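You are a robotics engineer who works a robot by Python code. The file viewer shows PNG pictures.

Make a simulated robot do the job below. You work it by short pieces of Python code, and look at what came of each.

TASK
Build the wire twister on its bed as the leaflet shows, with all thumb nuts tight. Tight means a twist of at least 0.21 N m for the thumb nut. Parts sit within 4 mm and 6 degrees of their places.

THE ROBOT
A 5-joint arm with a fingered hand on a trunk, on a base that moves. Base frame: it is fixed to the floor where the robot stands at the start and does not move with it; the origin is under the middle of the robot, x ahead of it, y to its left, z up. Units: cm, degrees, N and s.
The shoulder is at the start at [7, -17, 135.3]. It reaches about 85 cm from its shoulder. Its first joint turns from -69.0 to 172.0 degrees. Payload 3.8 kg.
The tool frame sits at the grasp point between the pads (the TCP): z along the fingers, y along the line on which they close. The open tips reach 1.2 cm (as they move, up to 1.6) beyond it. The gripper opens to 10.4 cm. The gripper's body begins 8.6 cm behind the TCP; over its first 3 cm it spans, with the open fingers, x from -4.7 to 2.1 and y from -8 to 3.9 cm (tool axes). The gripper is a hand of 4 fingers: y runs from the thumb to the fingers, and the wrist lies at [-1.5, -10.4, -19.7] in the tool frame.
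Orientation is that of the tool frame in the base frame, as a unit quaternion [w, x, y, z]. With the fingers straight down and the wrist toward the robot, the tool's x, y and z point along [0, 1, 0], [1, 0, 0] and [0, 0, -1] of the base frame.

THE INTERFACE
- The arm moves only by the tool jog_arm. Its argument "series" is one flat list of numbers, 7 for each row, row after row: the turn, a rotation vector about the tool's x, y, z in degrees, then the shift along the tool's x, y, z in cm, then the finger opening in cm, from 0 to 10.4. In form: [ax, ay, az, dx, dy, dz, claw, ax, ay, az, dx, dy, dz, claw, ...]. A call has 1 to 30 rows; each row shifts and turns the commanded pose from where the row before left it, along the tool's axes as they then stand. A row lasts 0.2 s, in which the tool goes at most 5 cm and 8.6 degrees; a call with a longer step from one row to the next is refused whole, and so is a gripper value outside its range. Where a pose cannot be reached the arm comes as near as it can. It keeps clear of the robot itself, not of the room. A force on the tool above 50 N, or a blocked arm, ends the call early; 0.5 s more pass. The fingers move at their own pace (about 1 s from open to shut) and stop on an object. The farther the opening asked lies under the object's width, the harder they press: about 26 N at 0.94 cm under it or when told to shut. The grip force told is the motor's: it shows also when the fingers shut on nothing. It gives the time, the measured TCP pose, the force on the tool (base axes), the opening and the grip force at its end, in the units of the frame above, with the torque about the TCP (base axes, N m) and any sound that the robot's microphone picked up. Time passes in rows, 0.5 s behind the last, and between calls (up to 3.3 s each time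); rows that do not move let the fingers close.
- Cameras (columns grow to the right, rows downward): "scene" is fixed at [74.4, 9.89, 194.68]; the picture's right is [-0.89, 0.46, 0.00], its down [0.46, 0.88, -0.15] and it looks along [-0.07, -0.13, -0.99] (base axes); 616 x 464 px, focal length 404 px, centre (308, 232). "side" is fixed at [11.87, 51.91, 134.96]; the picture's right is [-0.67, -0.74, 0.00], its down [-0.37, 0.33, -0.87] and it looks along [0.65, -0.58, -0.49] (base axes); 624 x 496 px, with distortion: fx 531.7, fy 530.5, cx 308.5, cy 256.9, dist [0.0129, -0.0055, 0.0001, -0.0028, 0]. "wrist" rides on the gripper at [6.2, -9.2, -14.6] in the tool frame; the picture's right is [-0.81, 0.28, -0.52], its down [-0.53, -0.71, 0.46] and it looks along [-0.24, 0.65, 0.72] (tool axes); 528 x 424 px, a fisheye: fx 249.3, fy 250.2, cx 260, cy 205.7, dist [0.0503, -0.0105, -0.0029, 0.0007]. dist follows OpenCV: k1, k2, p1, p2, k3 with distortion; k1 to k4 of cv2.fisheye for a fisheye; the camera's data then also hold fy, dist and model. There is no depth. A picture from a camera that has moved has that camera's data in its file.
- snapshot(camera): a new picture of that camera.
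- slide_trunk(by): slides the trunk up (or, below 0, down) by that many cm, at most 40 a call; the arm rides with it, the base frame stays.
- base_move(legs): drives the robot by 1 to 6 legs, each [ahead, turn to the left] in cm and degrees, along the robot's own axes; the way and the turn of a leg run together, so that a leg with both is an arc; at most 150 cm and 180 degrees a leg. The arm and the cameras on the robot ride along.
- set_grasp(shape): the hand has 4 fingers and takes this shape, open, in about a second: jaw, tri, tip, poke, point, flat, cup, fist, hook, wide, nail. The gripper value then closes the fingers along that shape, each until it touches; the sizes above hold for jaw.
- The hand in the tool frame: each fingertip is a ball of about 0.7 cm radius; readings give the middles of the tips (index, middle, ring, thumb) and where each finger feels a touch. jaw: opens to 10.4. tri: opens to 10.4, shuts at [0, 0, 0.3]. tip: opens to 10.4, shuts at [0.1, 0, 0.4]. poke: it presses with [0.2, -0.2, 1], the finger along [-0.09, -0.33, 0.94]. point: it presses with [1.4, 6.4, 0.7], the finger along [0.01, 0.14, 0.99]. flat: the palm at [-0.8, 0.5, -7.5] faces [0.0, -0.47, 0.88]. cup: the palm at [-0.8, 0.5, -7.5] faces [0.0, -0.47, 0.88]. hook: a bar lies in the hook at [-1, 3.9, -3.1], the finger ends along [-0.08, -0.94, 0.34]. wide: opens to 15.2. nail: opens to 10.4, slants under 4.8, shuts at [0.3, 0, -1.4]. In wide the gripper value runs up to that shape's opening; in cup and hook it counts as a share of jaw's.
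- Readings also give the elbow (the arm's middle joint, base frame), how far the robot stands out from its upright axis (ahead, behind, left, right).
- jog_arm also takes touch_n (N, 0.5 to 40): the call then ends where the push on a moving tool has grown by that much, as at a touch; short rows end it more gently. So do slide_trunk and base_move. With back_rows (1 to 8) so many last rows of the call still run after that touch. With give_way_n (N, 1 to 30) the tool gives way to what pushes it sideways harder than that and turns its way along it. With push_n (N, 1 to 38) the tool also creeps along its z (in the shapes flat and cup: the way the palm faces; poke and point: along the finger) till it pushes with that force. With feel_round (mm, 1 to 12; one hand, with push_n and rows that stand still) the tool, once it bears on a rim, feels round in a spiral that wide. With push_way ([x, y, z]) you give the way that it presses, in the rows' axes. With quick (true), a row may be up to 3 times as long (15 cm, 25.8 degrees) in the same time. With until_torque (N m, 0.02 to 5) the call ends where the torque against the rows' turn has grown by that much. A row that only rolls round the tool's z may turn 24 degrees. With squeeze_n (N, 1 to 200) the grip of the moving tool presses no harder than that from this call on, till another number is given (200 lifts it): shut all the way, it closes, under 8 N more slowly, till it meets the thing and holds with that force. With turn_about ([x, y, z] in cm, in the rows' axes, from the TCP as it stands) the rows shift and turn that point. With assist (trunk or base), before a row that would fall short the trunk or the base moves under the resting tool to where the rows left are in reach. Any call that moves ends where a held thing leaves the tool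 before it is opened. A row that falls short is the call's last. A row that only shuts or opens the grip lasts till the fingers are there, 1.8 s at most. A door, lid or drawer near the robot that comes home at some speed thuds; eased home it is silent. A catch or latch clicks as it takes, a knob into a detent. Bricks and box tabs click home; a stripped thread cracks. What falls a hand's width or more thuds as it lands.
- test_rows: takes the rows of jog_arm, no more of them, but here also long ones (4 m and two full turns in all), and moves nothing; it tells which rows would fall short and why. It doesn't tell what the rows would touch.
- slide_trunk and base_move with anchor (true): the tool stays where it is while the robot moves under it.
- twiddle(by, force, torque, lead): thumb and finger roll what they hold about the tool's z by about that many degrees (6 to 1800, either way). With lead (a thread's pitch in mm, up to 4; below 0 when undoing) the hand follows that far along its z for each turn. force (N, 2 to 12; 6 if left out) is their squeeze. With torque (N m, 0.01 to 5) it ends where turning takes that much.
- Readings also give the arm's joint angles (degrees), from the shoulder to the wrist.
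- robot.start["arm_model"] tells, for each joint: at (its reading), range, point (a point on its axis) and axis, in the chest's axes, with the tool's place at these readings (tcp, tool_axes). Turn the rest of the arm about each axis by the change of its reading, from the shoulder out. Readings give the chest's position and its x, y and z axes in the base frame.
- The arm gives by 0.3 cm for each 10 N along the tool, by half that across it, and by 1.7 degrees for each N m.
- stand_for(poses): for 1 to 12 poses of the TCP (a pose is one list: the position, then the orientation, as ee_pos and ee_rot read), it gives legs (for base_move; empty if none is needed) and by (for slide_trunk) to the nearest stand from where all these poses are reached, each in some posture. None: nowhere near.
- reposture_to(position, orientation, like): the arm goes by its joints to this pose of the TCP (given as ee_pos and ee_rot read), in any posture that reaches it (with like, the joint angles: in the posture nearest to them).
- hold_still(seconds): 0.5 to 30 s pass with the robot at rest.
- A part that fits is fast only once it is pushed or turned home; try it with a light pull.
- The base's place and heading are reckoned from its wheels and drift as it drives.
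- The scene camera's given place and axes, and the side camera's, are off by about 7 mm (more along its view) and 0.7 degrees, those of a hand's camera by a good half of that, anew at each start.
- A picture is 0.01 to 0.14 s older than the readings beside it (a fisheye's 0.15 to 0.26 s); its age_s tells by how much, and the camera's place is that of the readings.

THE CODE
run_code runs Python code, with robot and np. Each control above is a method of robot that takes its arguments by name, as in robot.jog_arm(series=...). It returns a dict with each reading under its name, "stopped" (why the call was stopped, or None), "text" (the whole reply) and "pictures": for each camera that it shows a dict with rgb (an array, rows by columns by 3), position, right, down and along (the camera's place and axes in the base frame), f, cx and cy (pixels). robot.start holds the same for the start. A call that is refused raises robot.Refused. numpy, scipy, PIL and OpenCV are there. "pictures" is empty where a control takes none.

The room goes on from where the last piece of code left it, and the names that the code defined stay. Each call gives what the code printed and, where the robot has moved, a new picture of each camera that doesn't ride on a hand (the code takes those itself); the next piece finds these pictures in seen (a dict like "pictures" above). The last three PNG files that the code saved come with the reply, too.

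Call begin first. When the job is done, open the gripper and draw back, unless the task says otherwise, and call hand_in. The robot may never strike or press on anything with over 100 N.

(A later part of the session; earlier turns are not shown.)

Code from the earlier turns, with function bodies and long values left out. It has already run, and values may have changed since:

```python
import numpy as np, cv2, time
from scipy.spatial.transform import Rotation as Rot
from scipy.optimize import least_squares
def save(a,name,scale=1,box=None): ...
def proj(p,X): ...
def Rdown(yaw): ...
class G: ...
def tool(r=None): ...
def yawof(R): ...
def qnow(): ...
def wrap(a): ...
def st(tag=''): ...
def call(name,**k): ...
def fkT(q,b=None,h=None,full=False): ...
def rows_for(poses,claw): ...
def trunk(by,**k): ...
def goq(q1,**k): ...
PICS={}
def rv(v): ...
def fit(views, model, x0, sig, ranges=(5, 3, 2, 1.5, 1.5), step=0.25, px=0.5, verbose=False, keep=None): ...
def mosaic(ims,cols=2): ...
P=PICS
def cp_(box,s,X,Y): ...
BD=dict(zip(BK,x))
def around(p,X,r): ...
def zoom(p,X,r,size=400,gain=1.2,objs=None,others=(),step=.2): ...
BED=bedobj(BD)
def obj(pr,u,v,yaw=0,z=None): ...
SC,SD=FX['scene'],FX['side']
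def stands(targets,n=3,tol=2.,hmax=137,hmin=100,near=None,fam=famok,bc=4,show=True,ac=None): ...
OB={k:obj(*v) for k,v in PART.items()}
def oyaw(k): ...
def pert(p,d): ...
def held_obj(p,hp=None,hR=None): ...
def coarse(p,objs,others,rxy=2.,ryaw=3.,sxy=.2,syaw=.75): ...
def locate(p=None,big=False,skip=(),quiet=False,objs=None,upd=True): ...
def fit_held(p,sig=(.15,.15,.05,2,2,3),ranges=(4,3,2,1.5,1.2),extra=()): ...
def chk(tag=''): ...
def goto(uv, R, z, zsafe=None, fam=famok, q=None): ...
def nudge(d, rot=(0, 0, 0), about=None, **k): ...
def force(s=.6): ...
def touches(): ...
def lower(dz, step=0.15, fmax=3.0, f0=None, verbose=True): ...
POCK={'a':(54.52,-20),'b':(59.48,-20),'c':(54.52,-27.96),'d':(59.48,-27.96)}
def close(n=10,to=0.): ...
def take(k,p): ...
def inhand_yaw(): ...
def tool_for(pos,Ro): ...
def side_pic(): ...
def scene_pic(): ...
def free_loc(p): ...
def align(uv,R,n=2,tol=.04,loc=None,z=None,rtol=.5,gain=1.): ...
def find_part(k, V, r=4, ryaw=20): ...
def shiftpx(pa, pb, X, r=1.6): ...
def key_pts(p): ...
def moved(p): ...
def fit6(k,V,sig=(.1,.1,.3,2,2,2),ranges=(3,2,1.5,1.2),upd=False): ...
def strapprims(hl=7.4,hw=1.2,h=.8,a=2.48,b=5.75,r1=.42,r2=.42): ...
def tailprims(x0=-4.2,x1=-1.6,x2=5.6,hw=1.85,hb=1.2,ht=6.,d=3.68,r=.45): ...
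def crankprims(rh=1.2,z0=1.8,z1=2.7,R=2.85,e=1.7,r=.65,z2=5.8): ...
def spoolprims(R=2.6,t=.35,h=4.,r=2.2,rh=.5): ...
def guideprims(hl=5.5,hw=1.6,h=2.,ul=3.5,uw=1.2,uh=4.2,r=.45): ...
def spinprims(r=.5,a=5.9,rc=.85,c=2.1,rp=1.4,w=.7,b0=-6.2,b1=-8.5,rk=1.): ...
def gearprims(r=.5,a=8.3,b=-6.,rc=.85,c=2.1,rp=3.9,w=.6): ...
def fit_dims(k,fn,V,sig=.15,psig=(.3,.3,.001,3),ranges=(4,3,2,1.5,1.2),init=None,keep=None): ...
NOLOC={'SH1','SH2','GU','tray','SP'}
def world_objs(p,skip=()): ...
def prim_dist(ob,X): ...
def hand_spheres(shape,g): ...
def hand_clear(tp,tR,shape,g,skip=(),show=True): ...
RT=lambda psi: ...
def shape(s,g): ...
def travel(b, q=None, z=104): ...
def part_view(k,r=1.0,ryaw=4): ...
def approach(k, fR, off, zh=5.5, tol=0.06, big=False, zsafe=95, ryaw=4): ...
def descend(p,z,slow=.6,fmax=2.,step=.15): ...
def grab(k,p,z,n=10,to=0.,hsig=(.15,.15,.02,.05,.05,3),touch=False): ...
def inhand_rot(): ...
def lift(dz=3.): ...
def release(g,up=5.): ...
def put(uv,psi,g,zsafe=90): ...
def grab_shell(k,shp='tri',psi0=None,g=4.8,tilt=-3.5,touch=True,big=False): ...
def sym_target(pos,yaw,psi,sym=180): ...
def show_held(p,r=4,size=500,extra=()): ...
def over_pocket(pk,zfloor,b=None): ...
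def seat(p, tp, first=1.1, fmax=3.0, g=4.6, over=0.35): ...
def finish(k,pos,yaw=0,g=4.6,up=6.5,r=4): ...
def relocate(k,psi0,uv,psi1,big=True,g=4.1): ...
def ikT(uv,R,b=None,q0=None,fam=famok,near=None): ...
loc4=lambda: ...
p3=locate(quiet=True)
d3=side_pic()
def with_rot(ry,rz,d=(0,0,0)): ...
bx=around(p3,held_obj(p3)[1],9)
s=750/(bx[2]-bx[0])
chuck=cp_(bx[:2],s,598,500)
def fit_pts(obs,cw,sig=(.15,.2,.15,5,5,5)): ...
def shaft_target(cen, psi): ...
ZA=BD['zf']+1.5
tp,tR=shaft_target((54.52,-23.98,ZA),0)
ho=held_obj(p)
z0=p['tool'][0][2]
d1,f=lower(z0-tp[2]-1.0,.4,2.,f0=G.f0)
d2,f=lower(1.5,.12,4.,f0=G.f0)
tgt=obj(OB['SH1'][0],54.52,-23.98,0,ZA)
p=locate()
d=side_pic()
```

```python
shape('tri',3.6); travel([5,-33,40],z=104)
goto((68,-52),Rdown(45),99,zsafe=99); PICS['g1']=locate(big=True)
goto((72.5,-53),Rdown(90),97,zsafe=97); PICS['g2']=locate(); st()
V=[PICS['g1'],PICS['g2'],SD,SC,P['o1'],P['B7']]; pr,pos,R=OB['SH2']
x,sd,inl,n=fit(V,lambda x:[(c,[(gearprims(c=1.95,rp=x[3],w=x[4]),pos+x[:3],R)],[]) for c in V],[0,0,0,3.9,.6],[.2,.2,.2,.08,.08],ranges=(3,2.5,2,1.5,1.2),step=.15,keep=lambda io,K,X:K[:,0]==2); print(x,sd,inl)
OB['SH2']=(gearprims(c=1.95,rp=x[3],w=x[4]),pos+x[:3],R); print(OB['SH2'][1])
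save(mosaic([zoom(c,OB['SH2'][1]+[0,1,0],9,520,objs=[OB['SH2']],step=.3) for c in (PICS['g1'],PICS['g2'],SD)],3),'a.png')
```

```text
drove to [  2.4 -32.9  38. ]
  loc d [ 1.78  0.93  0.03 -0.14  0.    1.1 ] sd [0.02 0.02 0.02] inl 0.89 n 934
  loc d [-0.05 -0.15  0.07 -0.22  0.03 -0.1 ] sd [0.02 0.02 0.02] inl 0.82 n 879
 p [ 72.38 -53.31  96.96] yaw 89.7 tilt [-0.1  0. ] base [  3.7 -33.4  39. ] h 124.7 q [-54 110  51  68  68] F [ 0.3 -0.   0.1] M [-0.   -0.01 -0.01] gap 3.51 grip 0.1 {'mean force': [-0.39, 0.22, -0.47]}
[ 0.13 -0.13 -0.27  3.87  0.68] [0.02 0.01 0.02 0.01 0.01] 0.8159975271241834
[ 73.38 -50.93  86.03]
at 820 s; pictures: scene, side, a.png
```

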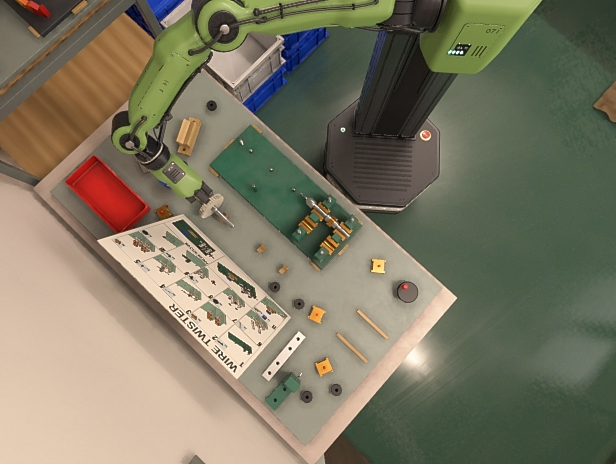

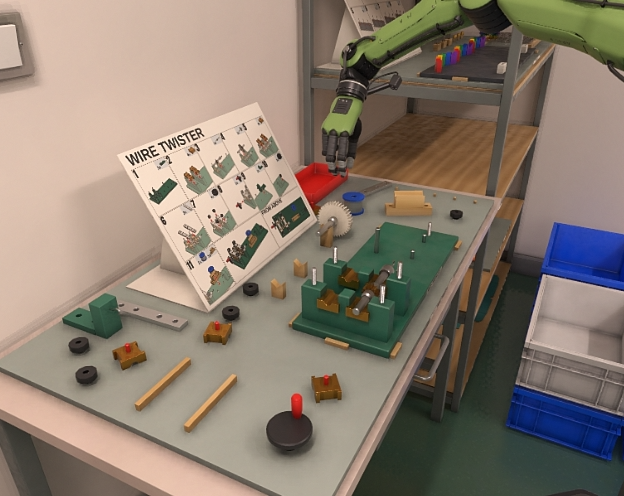

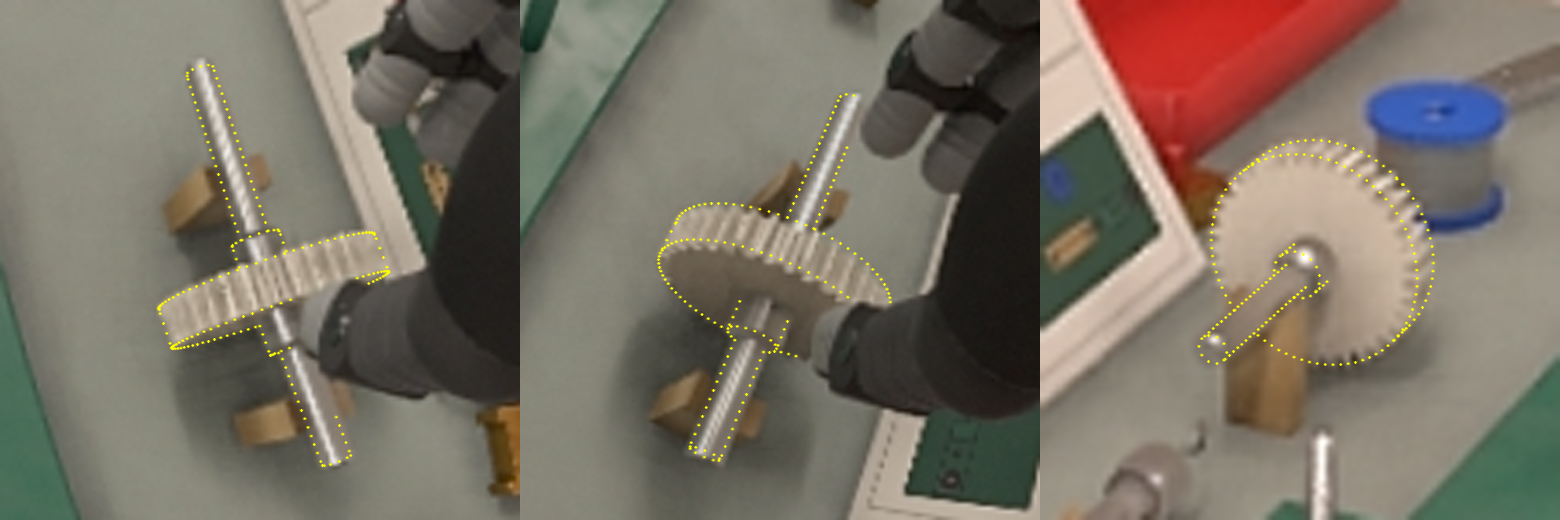

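```python
_c0=coarse
def coarse(p,objs,others,rxy=3.4,ryaw=3.,sxy=.2,syaw=.75): return _c0(p,objs,others,rxy,ryaw,sxy,syaw)
NOLOC|={'U4'}
tg=OB['SH2'][1]+[-.03,.08,2.37]; R=Rdown(90); p=align(tg,R,2,tol=.1) if np.linalg.norm(tg[:2]-tool()[0][:2])<2.4 else None
if p is None: goto(tg,R,95,zsafe=95); p=align(tg,R,2,tol=.1)
trunk(92-p['tool'][0][2]); p=align(tg,R,4,tol=.05); hand_clear(tg,R,'tri',3.6)
d,f=descend(p,tg[2]); p=locate(quiet=True); close(16); take('SH2',p); print(G.hp); p1=locate(quiet=True)
trunk(.5); print(force()); trunk(3.); G.f0=force(); print(G.f0,G.r['torque'],G.r['finger_gap'],touches()); p2=locate(quiet=True); d2=side_pic()
save(mosaic([zoom(c,held_obj(cw)[1]+[0,1,0],9,520,objs=[held_obj(cw)],step=.3) for c,cw in ((p1,p1),(p2,p2),(d2,p2))],3),'a.png')
```

```text
align (-0.06 -0.04) rot [ 0.16 -0.17 -0.14] z 94.96 inl 0.79
  align (-0.01 -0.02) rot [ 0.31 -0.13 -0.08] z 92.03 inl 0.80
  clear [('SH2', 0.54), ('leaf', 7.8), ('bed', 8.01)]
  lower 0.15:-0.3 0.30:-0.3 0.45:-0.2 0.60:0.3 f [0.2 0.  0.3] z 88.41
  closed gap 0.48 grip 15.9 F [-0.8 -1.1  0.5] {'touch': [[0.93, 0.44, 0.47], [-0.88, 0.5, 0.35], None, [-0.01, -0.96, 0.28]]} [[0.83, 0.94, 0.48], [-0.92, 1.04, 0.4], [-2.53, -0.53, -6.46], [0.04, -1.31, 0.29]]
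[-0.05 -0.13  2.4 ]
[-0.12 -0.17 -2.14]
[ 0.21 -0.24 -2.45] [0.03, 0.0, 0.01] 0.45 {'touch': [[0.98, 0.36, 0.51], [-0.76, 0.59, 0.41], None, [0.01, -0.97, 0.39]]}
at 838 s; pictures: scene, side, a.png
```

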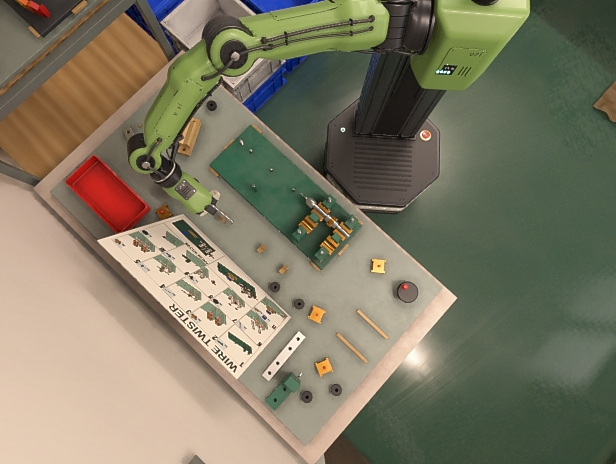

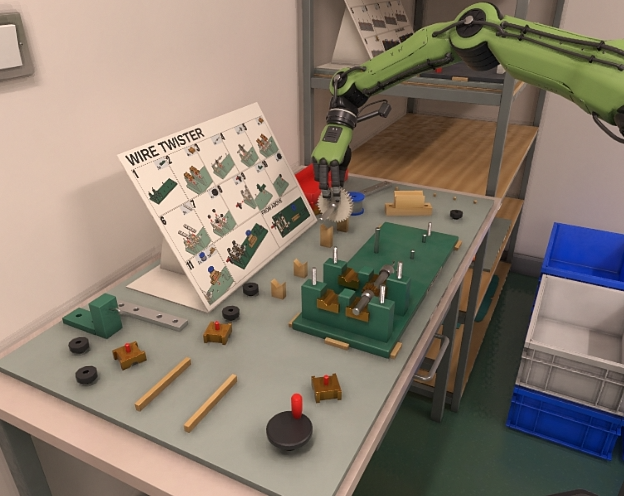

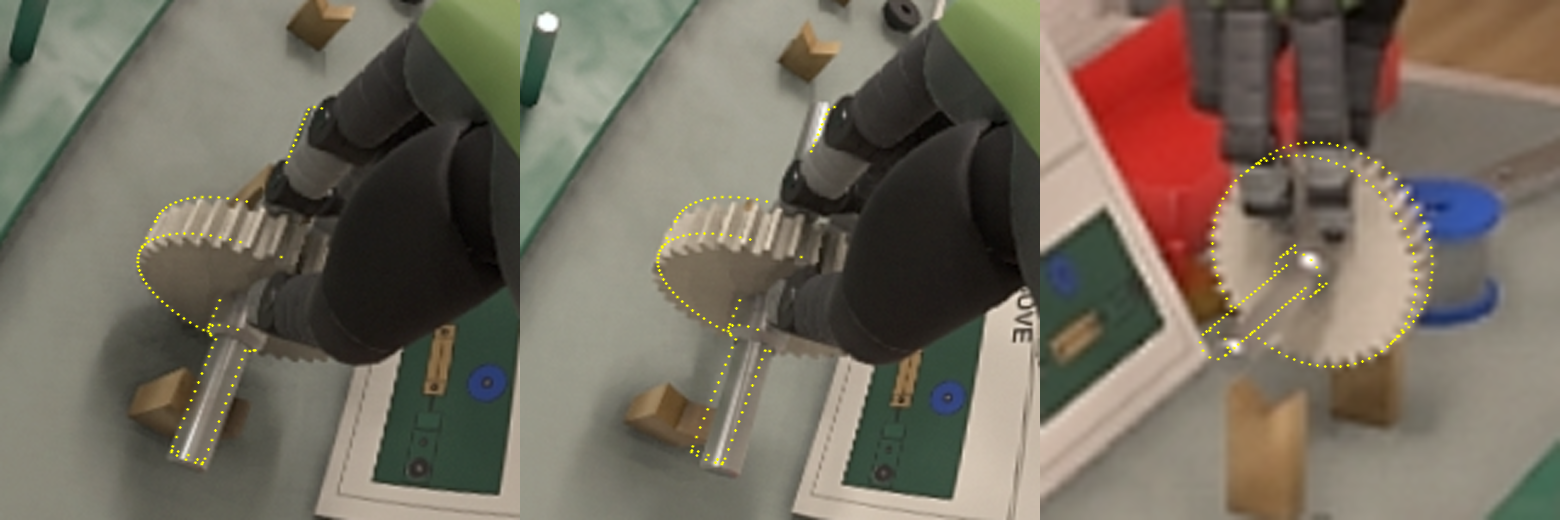

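```python
ho=held_obj(p2); E1=ho[1]+ho[2]@[0,8.3,0]; E2=ho[1]+ho[2]@[0,-6,0]
save(mosaic([zoom(p2,E1,2.5,450,gain=1.3),zoom(p2,E2,2,450,gain=1.3),zoom(d2,E1,2.5,450,gain=1.3),zoom(PICS['g1'],OB['SH2'][1]+[0,8.3,0],2,450),zoom(PICS['g1'],OB['SH2'][1]+[0,-6,0],2,450),zoom(p1,held_obj(p1)[1]+[0,-6,0],2,450)],3),'a.png')
print(proj(p2,[E1,E2]),proj(d2,E1),proj(PICS['g1'],OB['SH2'][1]+[[0,8.3,0],[0,-6,0]]),proj(p1,held_obj(p1)[1]+held_obj(p1)[2]@[0,-6,0]))
```

```text
[[267.59 193.22]
 [213.47 333.72]] [[317.61 218.23]] [[204.1  216.93]
 [241.44 323.25]] [[213.47 333.72]]
at 838 s; pictures: a.png
```

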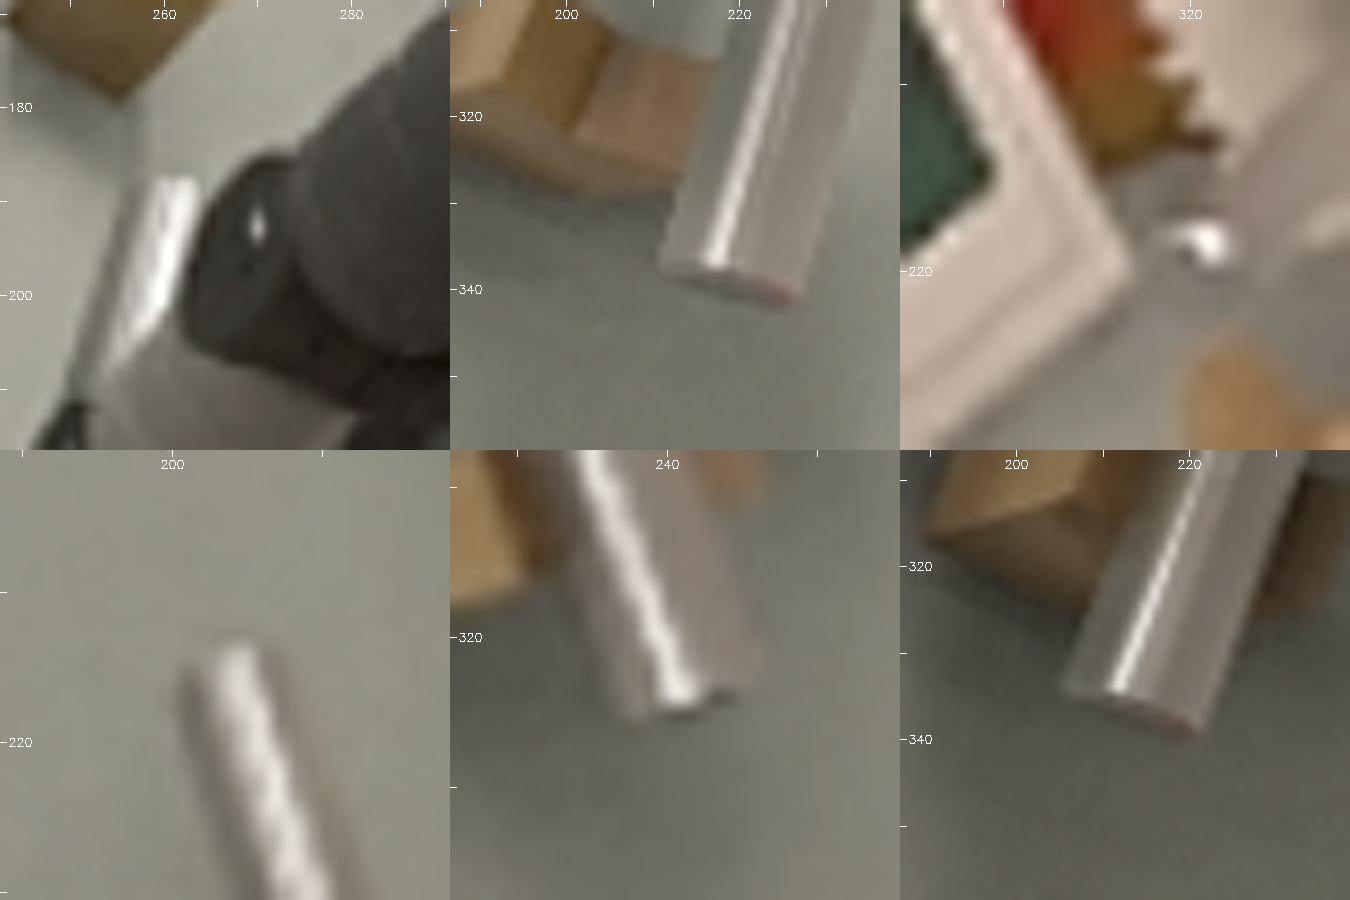

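```python
OB['SH2']=(gearprims(c=1.95,rp=3.87,w=.68,a=8.42),)+OB['SH2'][1:]
fit_pts([(p2,[0,8.42,0],(260.3,191.),.7),(p2,[0,-6,0],(219,339.7),.5),(d2,[0,8.42,0],(320.3,219.8),.6)],p2,(.1,.12,.05,4,.01,6)); print(G.hp)
x,sd,inl,n=fit([p2],lambda x:[(p2,[held_obj(p2,G.hp+x[:3])],[])],np.zeros(3),[.1,.1,.03],ranges=(2,1.5,1.2),step=.15,keep=lambda io,K,X:K[:,0]==2); print(x,inl)
tp,tR=shaft_target((59.48,-23.98,ZA),90); print(tp,yawof(tR),tR[:,2],ikT(tp,tR)); hand_clear(tp,tR,'tri',2.6)
trunk(100.5-tool()[0][2]); goto(tp,tR,100,zsafe=100); p=align(tp,tR,2,tol=.1,rtol=.7); print(G.r['finger_gap'],touches()); d=side_pic(); ho=held_obj(p)
save(mosaic([zoom(c,ho[1]+[0,1,0],9,700,objs=[ho],step=.3) for c in (p,d)]),'a.png')
```

```text
pts [-0.   -0.24  0.02  1.21 -0.   -4.77] res [ 0.4  0.6  0.3 -0.9  1.2 -0.6]
[-0.05 -0.37  2.42]
[ 0.02 -0.04  0.  ] 0.6276670995875965
[ 59.46 -23.64  90.24] 85.35586767142617 [ 0.    0.02 -1.  ] [-32.53 134.53 109.56  19.12 101.85]
  clear [('bed', 0.23), ('L4', 1.31), ('L1', 1.34)]
  align (-0.25 -0.03) (0.09 -0.03) rot [ 0.1 -0.1 -0.3] z 100.03 inl 0.90
0.51 {'touch': [[0.97, 0.46, 0.42], [-0.91, 0.61, 0.4], None, [-0.04, -0.88, 0.29]]}
at 847 s; pictures: scene, side, a.png
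```

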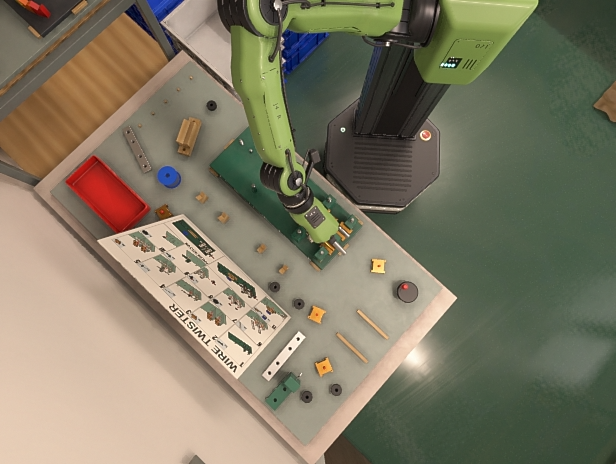

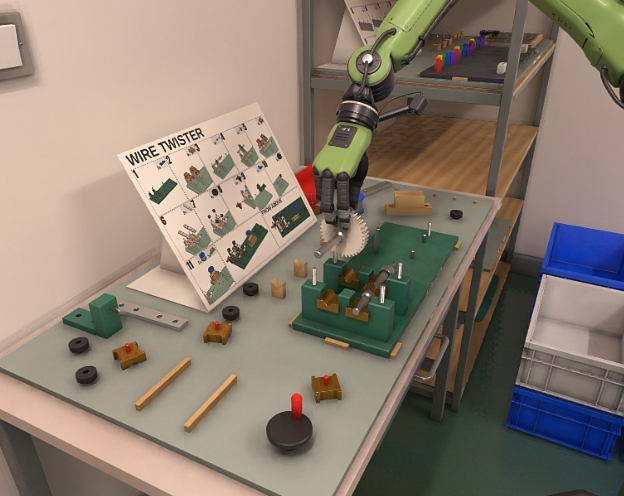

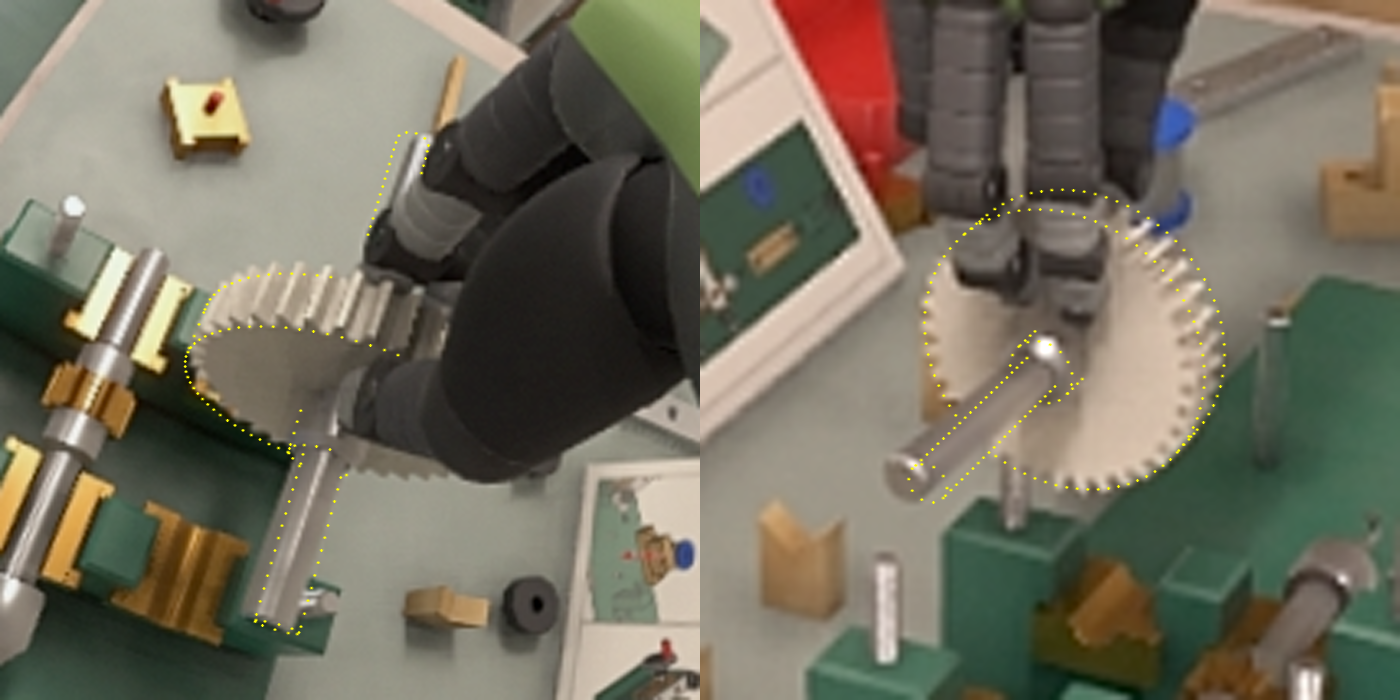

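```python
trunk(-4.5); p=locate(quiet=True); d=side_pic(); print(G.r['finger_gap'],touches())
ho=held_obj(p); E1=ho[1]+ho[2]@[0,8.42,0]; E2=ho[1]+ho[2]@[0,-6,0]
save(mosaic([zoom(p,E1,2.5,450,gain=1.3),zoom(p,E2,2,450,gain=1.3),zoom(d,E1,2.5,450,gain=1.3)],3),'a.png'); print(proj(p,[E1,E2]),proj(d,E1))
```

```text
0.44 {'touch': [[0.87, 0.51, 0.56], [-0.94, 0.58, 0.38], None, [0.02, -0.92, 0.31]]}
[[260.61 191.42]
 [219.16 339.24]] [[320.6  281.48]]
at 848 s; pictures: scene, side, a.png
```

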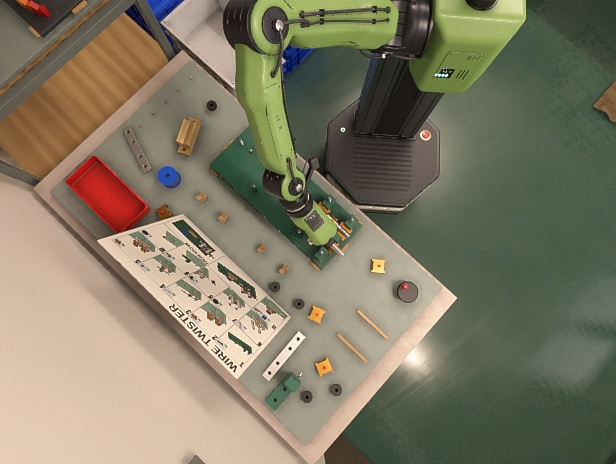

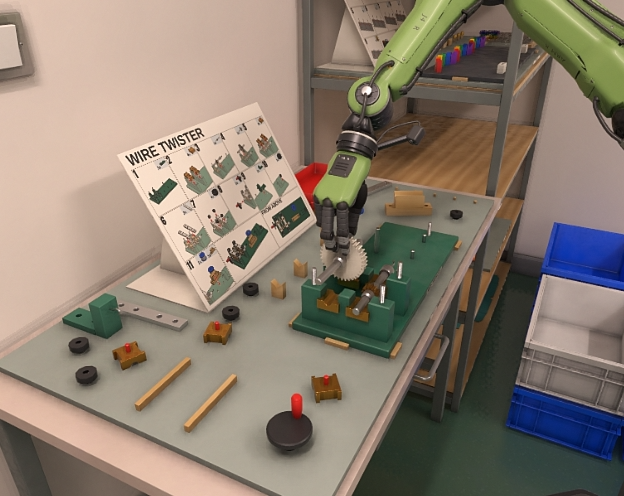

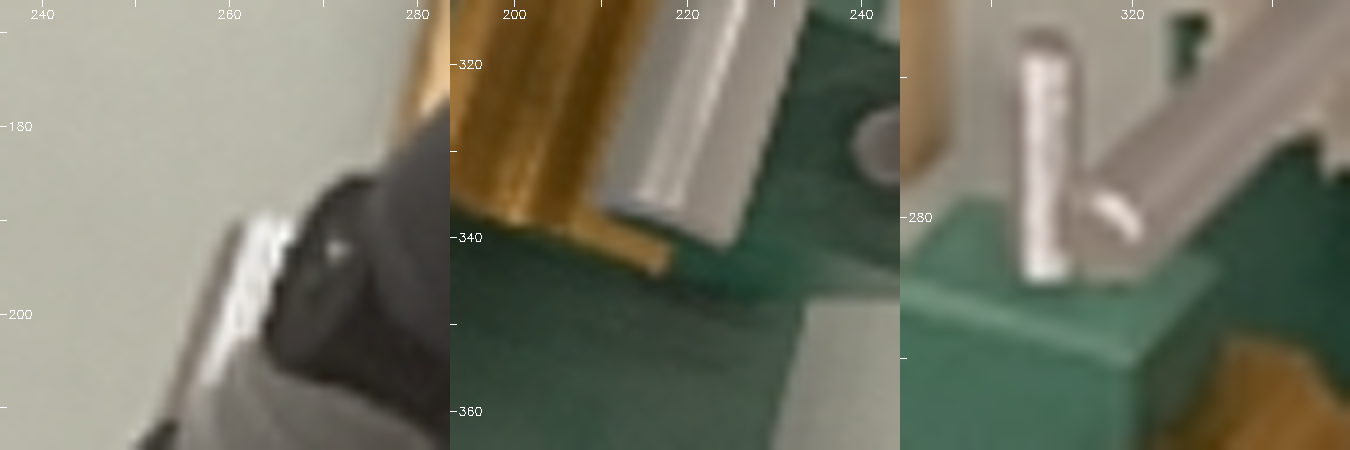

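```python
fit_pts([(p,[0,8.42,0],(264.3,192.8),.7),(p,[0,-6,0],(217.2,338.5),.5),(d,[0,8.42,0],(318.2,281.3),.6)],p,(.1,.08,.05,4,.01,6)); print(G.hp)
tp,tR=shaft_target((59.50,-23.98,ZA),90); print(tp,yawof(tR),tR[:,2]); hand_clear(tp,tR,'tri',1.4)
p=align(tp,tR,5,tol=.06,rtol=.6); z0=p['tool'][0][2]
d1,f=lower(z0-tp[2]-2.,.8,2.,f0=G.f0); print(touches())
d2,f=lower(2.3,.15,4.,f0=G.f0); print('short',z0-d1-d2-tp[2],G.r['finger_gap'],touches())
p=locate(quiet=True); d=side_pic(); tgt=obj(OB['SH2'][0],59.48,-23.98,0,ZA)
save(mosaic([zoom(c,tgt[1],9,750,objs=[tgt,OB['SH1']],others=[BED],step=.4) for c in (p,d)]),'a.png')
```

```text
pts [-0.07  0.02 -0.   -0.12 -0.    2.13] res [-0.6  0.4 -0.  -0.3  0.1 -0.8]
[-0.12 -0.35  2.42]
[ 59.4  -23.66  90.24] 87.48831399935769 [ 0.    0.01 -1.  ]
  clear [('bed', 0.64), ('L4', 1.34), ('L1', 1.54)]
  align (0.03 0.02) (-0.04 -0.01) rot [ 0.01 -0.17  0.1 ] z 95.47 inl 0.91
  lower 0.80:0.2 1.60:-0.6 2.40:0.2 3.20:0.5 3.24:0.5 f [-0.4  0.4  0.5] z 92.31
{'touch': [[0.91, 0.52, 0.5], [-0.95, 0.6, 0.36], None, [0.03, -0.91, 0.3]]}
  lower 1.35:0.0 1.50:0.2 1.65:-0.1 1.80:0.1 1.95:0.2 2.10:3.0 2.25:5.0 f [-0.6  0.3  5. ] z 90.25
short -0.25 0.49 {'touch': [[0.82, 0.49, 0.5], [-0.97, 0.57, 0.43], None, [0.0, -0.95, 0.38]]}
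at 875 s; pictures: scene, side, a.png
```

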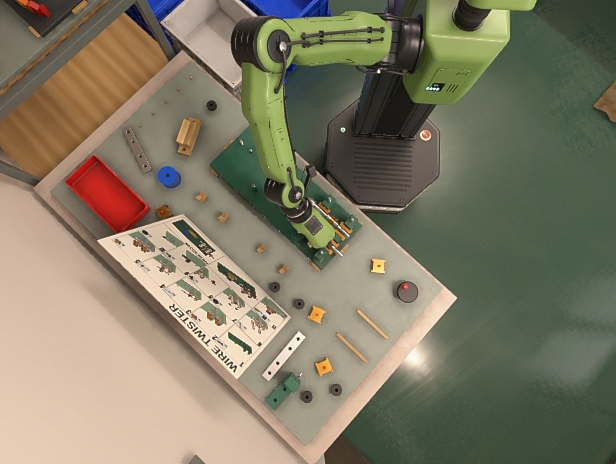

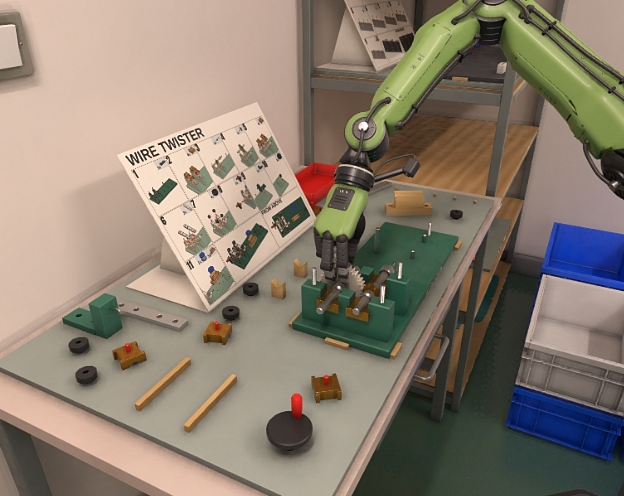

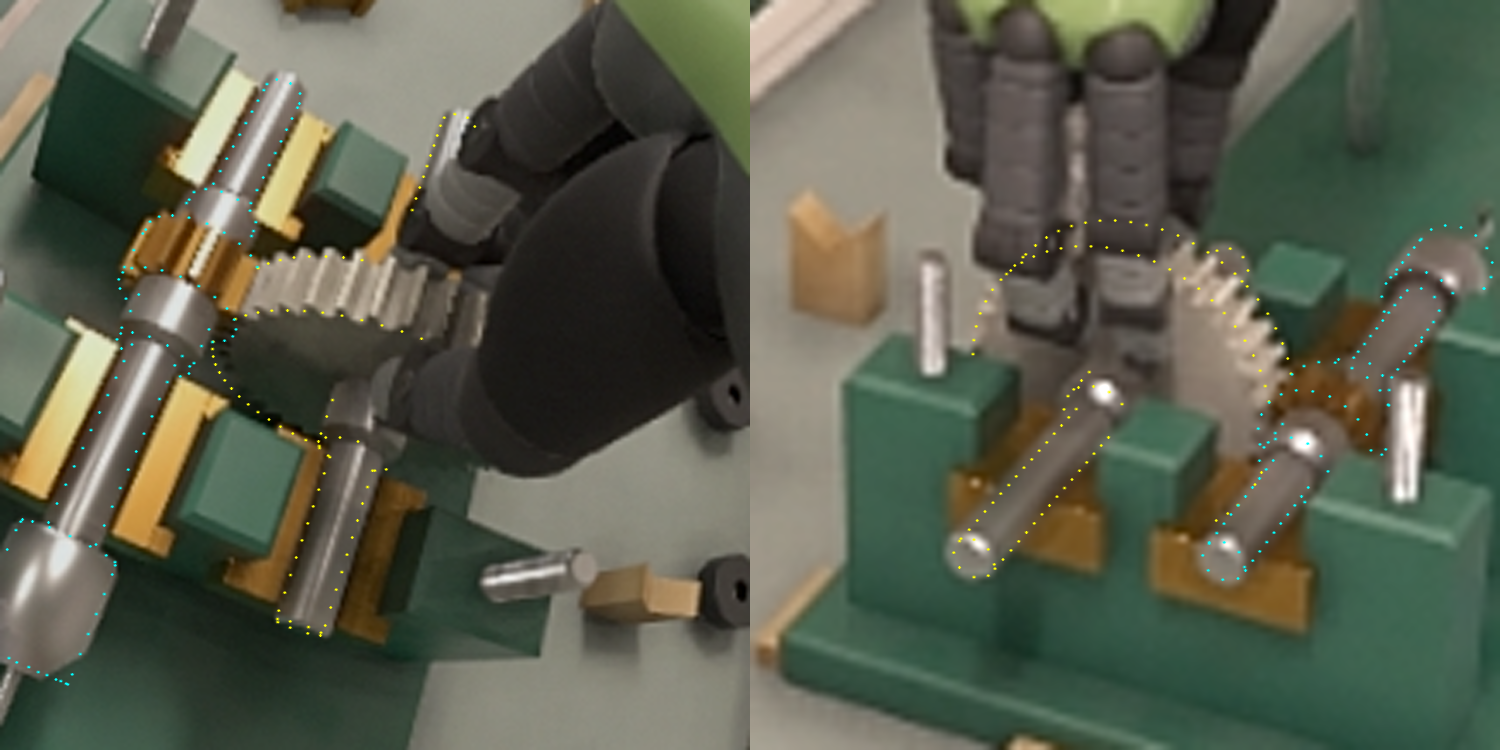

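```python
release(2.4,9); OB['SH2']=tgt; p=locate(); d=side_pic()
save(mosaic([zoom(c,tgt[1]+[-2,0,0],9,600,objs=[tgt,OB['SH1']],others=[BED],step=.4) for c in (p,d)]),'a.png')
ZU=ZA+.02; ZG=1.47+.82+.35
for pk in 'abcd':
    print(pk,[(psi,round(hand_clear(np.r_[POCK[pk],ZU+ZG],Rdown(psi),'tip',1.3,show=False),2)) for psi in (0,30,45,60,90,110,135)])
for k,pk,pp in (('U3','c',90),('U1','d',90),('U2','a',30),('U2','a',110),('U4','b',90)):
    a=wrap(oyaw(k)+pp); a=a if -60<a<120 else wrap(a+180); tg=OB[k][1]+[0,0,ZG]; print(k,pk,pp,'pick yaw',round(a),round(hand_clear(tg,Rdown(a),'tip',2.,[k],show=False),2))
    if not stands([(tg,Rdown(a)),((*POCK[pk],ZU+ZG),Rdown(pp))],1): print(' pick only'); stands([(tg,Rdown(a))],2)
```

```text
loc d [-0.04  0.04 -0.05 -0.09 -0.02  0.03] sd [0.01 0.01 0.03] inl 0.90 n 853
a [(0, -0.19), (30, 0.19), (45, 0.29), (60, 0.46), (90, 0.82), (110, 0.61), (135, 0.28)]
b [(0, -0.34), (30, 0.19), (45, 0.29), (60, 0.46), (90, 0.3), (110, 0.44), (135, 0.28)]
c [(0, -0.19), (30, 0.19), (45, 0.29), (60, 0.46), (90, 0.81), (110, 0.61), (135, 0.28)]
d [(0, -0.34), (30, 0.19), (45, 0.29), (60, 0.46), (90, 0.19), (110, 0.37), (135, 0.28)]
U3 c 90 pick yaw 37 5.43
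stand [-10.   0.  30.] margin 11.9 clear 26.5 of 186 [([-50, 130, 103, -8, 124], 115), ([-54, 113, 52, 72, 63], 116)]
U1 d 90 pick yaw 15 3.54
stand [ 11. -45.  70.] margin 10.7 clear 14.1 of 47 [([20, 29, 66, -64, 50], 133), ([-55, 87, 108, -7, 71], 136)]
U2 a 30 pick yaw 96 2.85
stand [ 20. -51. 100.] margin 8.2 clear 4.7 of 9 [([-54, 104, 41, 46, 107], 111), ([-41, 50, 132, -90, 105], 135)]
U2 a 110 pick yaw -4 3.0
 pick only
stand [ 14. -18.  60.] margin 12.0 clear 9.9 of 819 [([16, 33, 69, -68, 60], 133)]
stand [ 20. -33.  80.] margin 12.0 clear 6.8 of 819 [([13, 37, 63, -70, 78], 136)]
U4 b 90 pick yaw -14 1.3
stand [ 17. -21.  50.] margin 3.3 clear 6.3 of 3 [([-62, 76, 55, 1, 131], 131), ([-60, 89, 119, -6, 55], 135)]
at 881 s; pictures: scene, side, a.png
```

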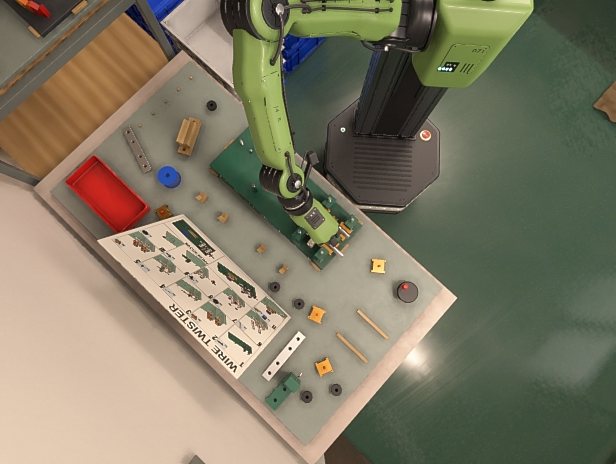

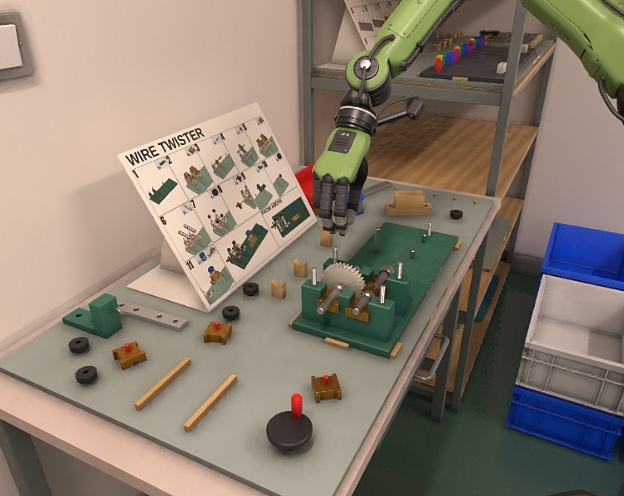

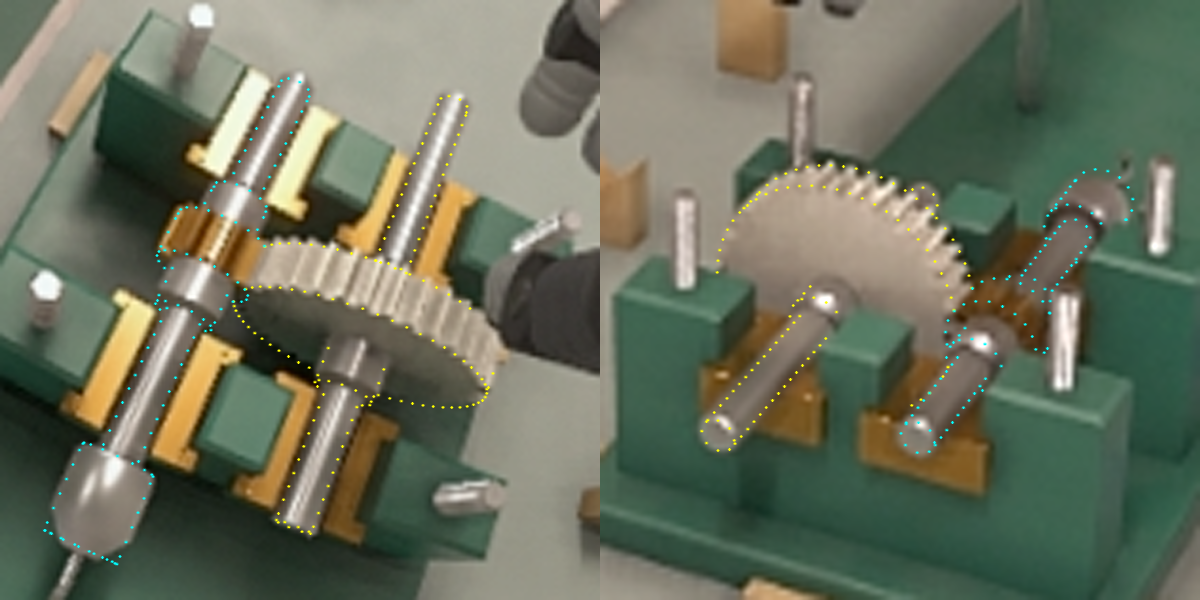

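```python
ZG=2.7
def grab_cap(k,psi,big=True,n=12):
    shape('tip',2.2)
    p,(tp,R)=approach(k,lambda:Rdown(psi),(.02,-.08,ZG),zh=4.,tol=.045,big=big)
    if hand_clear(tp,R,'tip',2.2,[k])<.1: raise RuntimeError('no room')
    p1=grab(k,p,tp[2],n,hsig=(.15,.2,.02,.05,.05,6)); trunk(1.5); G.f0=force(.6); p2=locate(quiet=True); print('  load',G.f0,G.r['finger_gap'],touches())
    return p1,p2
B=stands([(OB['U3'][1]+[0,0,ZG],Rdown(37)),((*POCK['a'],ZU+ZG),Rdown(90))],1)
travel(B[0]); p1,p2=grab_cap('U3',37); d=side_pic()
save(mosaic([zoom(c,held_obj(cw)[1]+[0,0,1.5],4,500,objs=[held_obj(cw)],gain=1.3) for c,cw in ((p1,p1),(p2,p2),(d,p2))],3),'a.png')
```

```text
stand [-4. -3. 30.] margin 12.0 clear 21.0 of 296 [([-49, 132, 117, -21, 126], 116), ([-54, 114, 83, 42, 64], 125)]
  drove to [-3.7 -3.2 32. ]
  loc d [-0.54 -0.64 -0.08  0.1   0.1  -0.22] sd [0.02 0.02 0.05] inl 0.85 n 347
['(1.27 -5.07)'] [ -1.19  -0.29 -36.94]
Traceback (most recent call last):
  File "code76", line 10, in <module>
    travel(B[0]); p1,p2=grab_cap('U3',37); d=side_pic()
                        ~~~~~~~~^^^^^^^^^
  File "code76", line 5, in grab_cap
    p,(tp,R)=approach(k,lambda:Rdown(psi),(.02,-.08,ZG),zh=4.,tol=.045,big=big)
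             ~~~~~~~~^^^^^^^^^^^^^^^^^^^^^^^^^^^^^^^^^^^^^^^^^^^^^^^^^^^^^^^^^^
  File "code48", line 17, in approach
    p=locate(big=big,quiet=not big); p=align(tg,None,1,tol=.25,rtol=1.5)
                                       ~~~~~^^^^^^^^^^^^^^^^^^^^^^^^^^^^
  File "code34", line 9, in align
    if np.linalg.norm(d[:2])>2.5 or np.linalg.norm(rot)>12: print(log,rot); raise RuntimeError('align too far')
                                                                            ^^^^^^^^^^^^^^^^^^^^^^^^^^^^^^^^^^^
RuntimeError: align too far
at 899 s; pictures: scene, side
```

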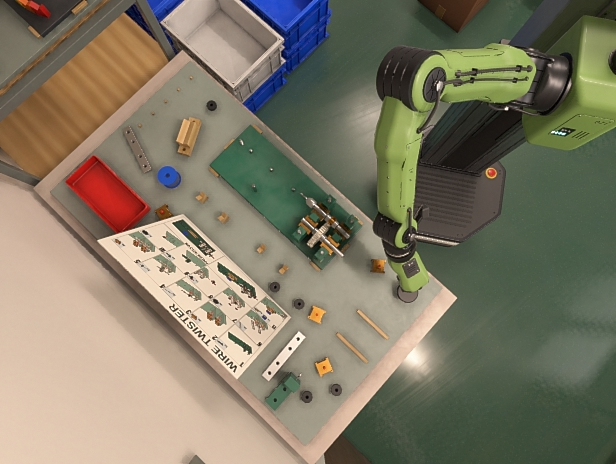

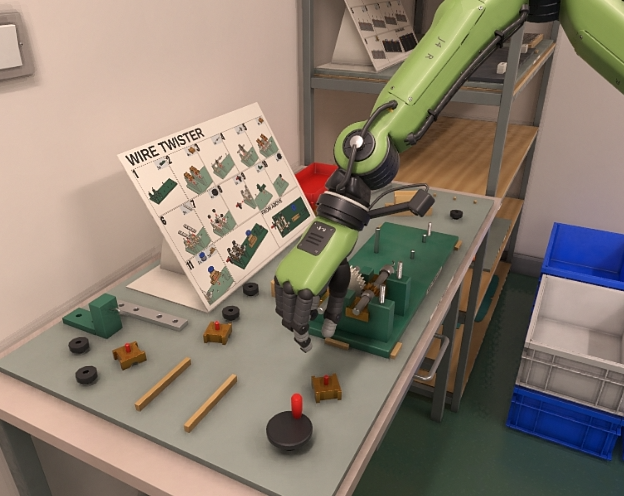

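```python
st()
for nme,k,t in G.log[-6:]:
    ls=[l for l in t.split('\n') if l.startswith(('out','joint ang','stop','ee_pos'))]; print(nme,len(k.get('series',[]))//7,ls)
print(ikT(OB['U3'][1],Rdown(37)))
```

```text
p [52.77 -1.38 94.9 ] yaw 74.0 tilt [-0.6  0.9] base [-4.3 -3.6 31.8] h 116.2 q [-34 134 110  16 105] F [-0.3 -0.1  0. ] M [-0.02  0.01 -0.02] gap 1.97 grip 0.1 {'mean force': [0.02, -0.06, -0.18]}
jog_arm 1 ['ee_pos: [49.69, 16.4, 104.08]', 'joint angles: [-31.8, 134.9, 0.0, 108.8, 0.0, 21.6, 101.1]']
slide_trunk 0 ['ee_pos: [49.75, 16.55, 109.2]', 'joint angles: [-31.8, 134.9, 0.0, 108.8, 0.0, 21.5, 101.2]']
jog_arm 7 ['ee_pos: [50.32, 16.4, 107.35]', 'joint angles: [-34.2, 133.8, 0.0, 109.7, 0.0, 15.8, 104.6]', "out of reach, approached as far as the arm can: row 2 (row 2: the arm can't take that pose from this posture; short by 2.3 cm and 6.0 degrees)"]
slide_trunk 0 ['ee_pos: [50.25, 16.38, 94.95]', 'joint angles: [-34.1, 133.9, 0.0, 109.9, 0.0, 15.6, 104.6]']
hold_still 0 ['ee_pos: [50.32, 16.33, 94.91]', 'joint angles: [-34.2, 133.9, 0.0, 109.9, 0.0, 15.6, 104.6]']
hold_still 0 ['ee_pos: [50.35, 16.32, 94.9]', 'joint angles: [-34.2, 133.9, 0.0, 109.9, 0.0, 15.6, 104.6]']
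[-50.53 129.58 116.09 -22.03 125.5 ]
at 899 s; pictures: none, as the robot has not moved
```

```python
def short_of(r):
    for k,v in r.items():
        if k.startswith('out of reach') or k=='would fall short':
            import re; m=re.search(r'short by ([\d.]+) cm and ([\d.]+) degrees',str(v)); return (float(m.group(1)),float(m.group(2)),str(v)[:150]) if m else (9,9,str(v)[:150])
    return None
def jogq(q1,claw=None,**k):
    claw=G.claw if claw is None else claw
    for attempt in range(4):
        q0=qnow()
        for step in (.7,.35,.2):
            n=1
            while True:
                ps=[fkT(q0+(q1-q0)*i/n) for i in range(n+1)]; ps[0]=tool(); rows=np.array(rows_for(ps,claw)).reshape(-1,7)
                if np.linalg.norm(rows[:,:3],axis=1).max()<7*step and np.linalg.norm(rows[:,3:6],axis=1).max()<4*step and np.abs(q1-q0).max()/n<9*step: break
                n+=1
            s=short_of(robot.test_rows(series=[float(x) for x in rows[:30].ravel()]))
            if s is None: break
        if s is not None: print('  rows would fall short',s,'-> by joints'); r=goq(q1)
        else:
            for i in range(0,n,30):
                r=call('jog_arm',series=[float(x) for x in rows[i:i+30].ravel()],**k)
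                if r['stopped']: return r
                if short_of(r): print('  fell short',short_of(r)); break
        p,R=tool(); p1,R1=fkT(q1)
        if np.linalg.norm(p-p1)<.7 and np.degrees(Rot.from_matrix(R@R1.T).magnitude())<2: return r
    raise RuntimeError('arm did not arrive')
def chk(tag=''):
    if G.r['stopped']: st('STOPPED '+tag); raise RuntimeError(G.r['stopped'])
    s=short_of(G.r)
    if s and (s[0]>.4 or s[1]>1.5): st('SHORT '+tag); raise RuntimeError('short')
p1,p2=grab_cap('U3',37); d=side_pic()
save(mosaic([zoom(c,held_obj(cw)[1]+[0,0,1.5],4,500,objs=[held_obj(cw)],gain=1.3) for c,cw in ((p1,p1),(p2,p2),(d,p2))],3),'a.png')
```

```text
loc d [ 0.05  0.08 -0.09  0.07 -0.09 -0.01] sd [0.01 0.01 0.04] inl 0.88 n 822
  align (-0.16 0.15) rot [-0.08  0.28 -0.32] z 94.89 inl 0.88
  found U3 [53.93 -6.36 81.45] yaw -52.9 inl 0.96 n 130
  align (-0.18 0.19) (0.00 0.02) rot [ 0.21  0.01 -0.17] z 88.24 inl 0.85
  clear [('C', 5.34), ('SH2', 7.04), ('bed', 7.6)]
  lower 0.15:0.2 0.30:-0.1 0.45:0.7 0.60:-0.2 f [ 0.  -0.2 -0.2] z 84.22
  closed gap 0.08 grip 5.3 F [ 0.  -0.1  0.3] {'touch': [[0.26, 0.21, 0.43], None, None, [0.18, -0.51, 0.31]]} [[0.16, 0.7, 0.46], [-0.86, -0.47, -5.7], [-2.48, -0.59, -6.4], [-0.02, -0.99, 0.37]]
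  held d [ 0.09 -0.18  0.    0.   -0.   -1.23] sd [0.01 0.01 0.02 0.05 0.05 0.33] inl 0.95 n 97
  in hand [ 0.19 -0.19  2.74] [0.2 0.2 1.1]
  load [ 0.09  0.02 -0.65] 0.0 {}
at 922 s; pictures: scene, side, a.png
```

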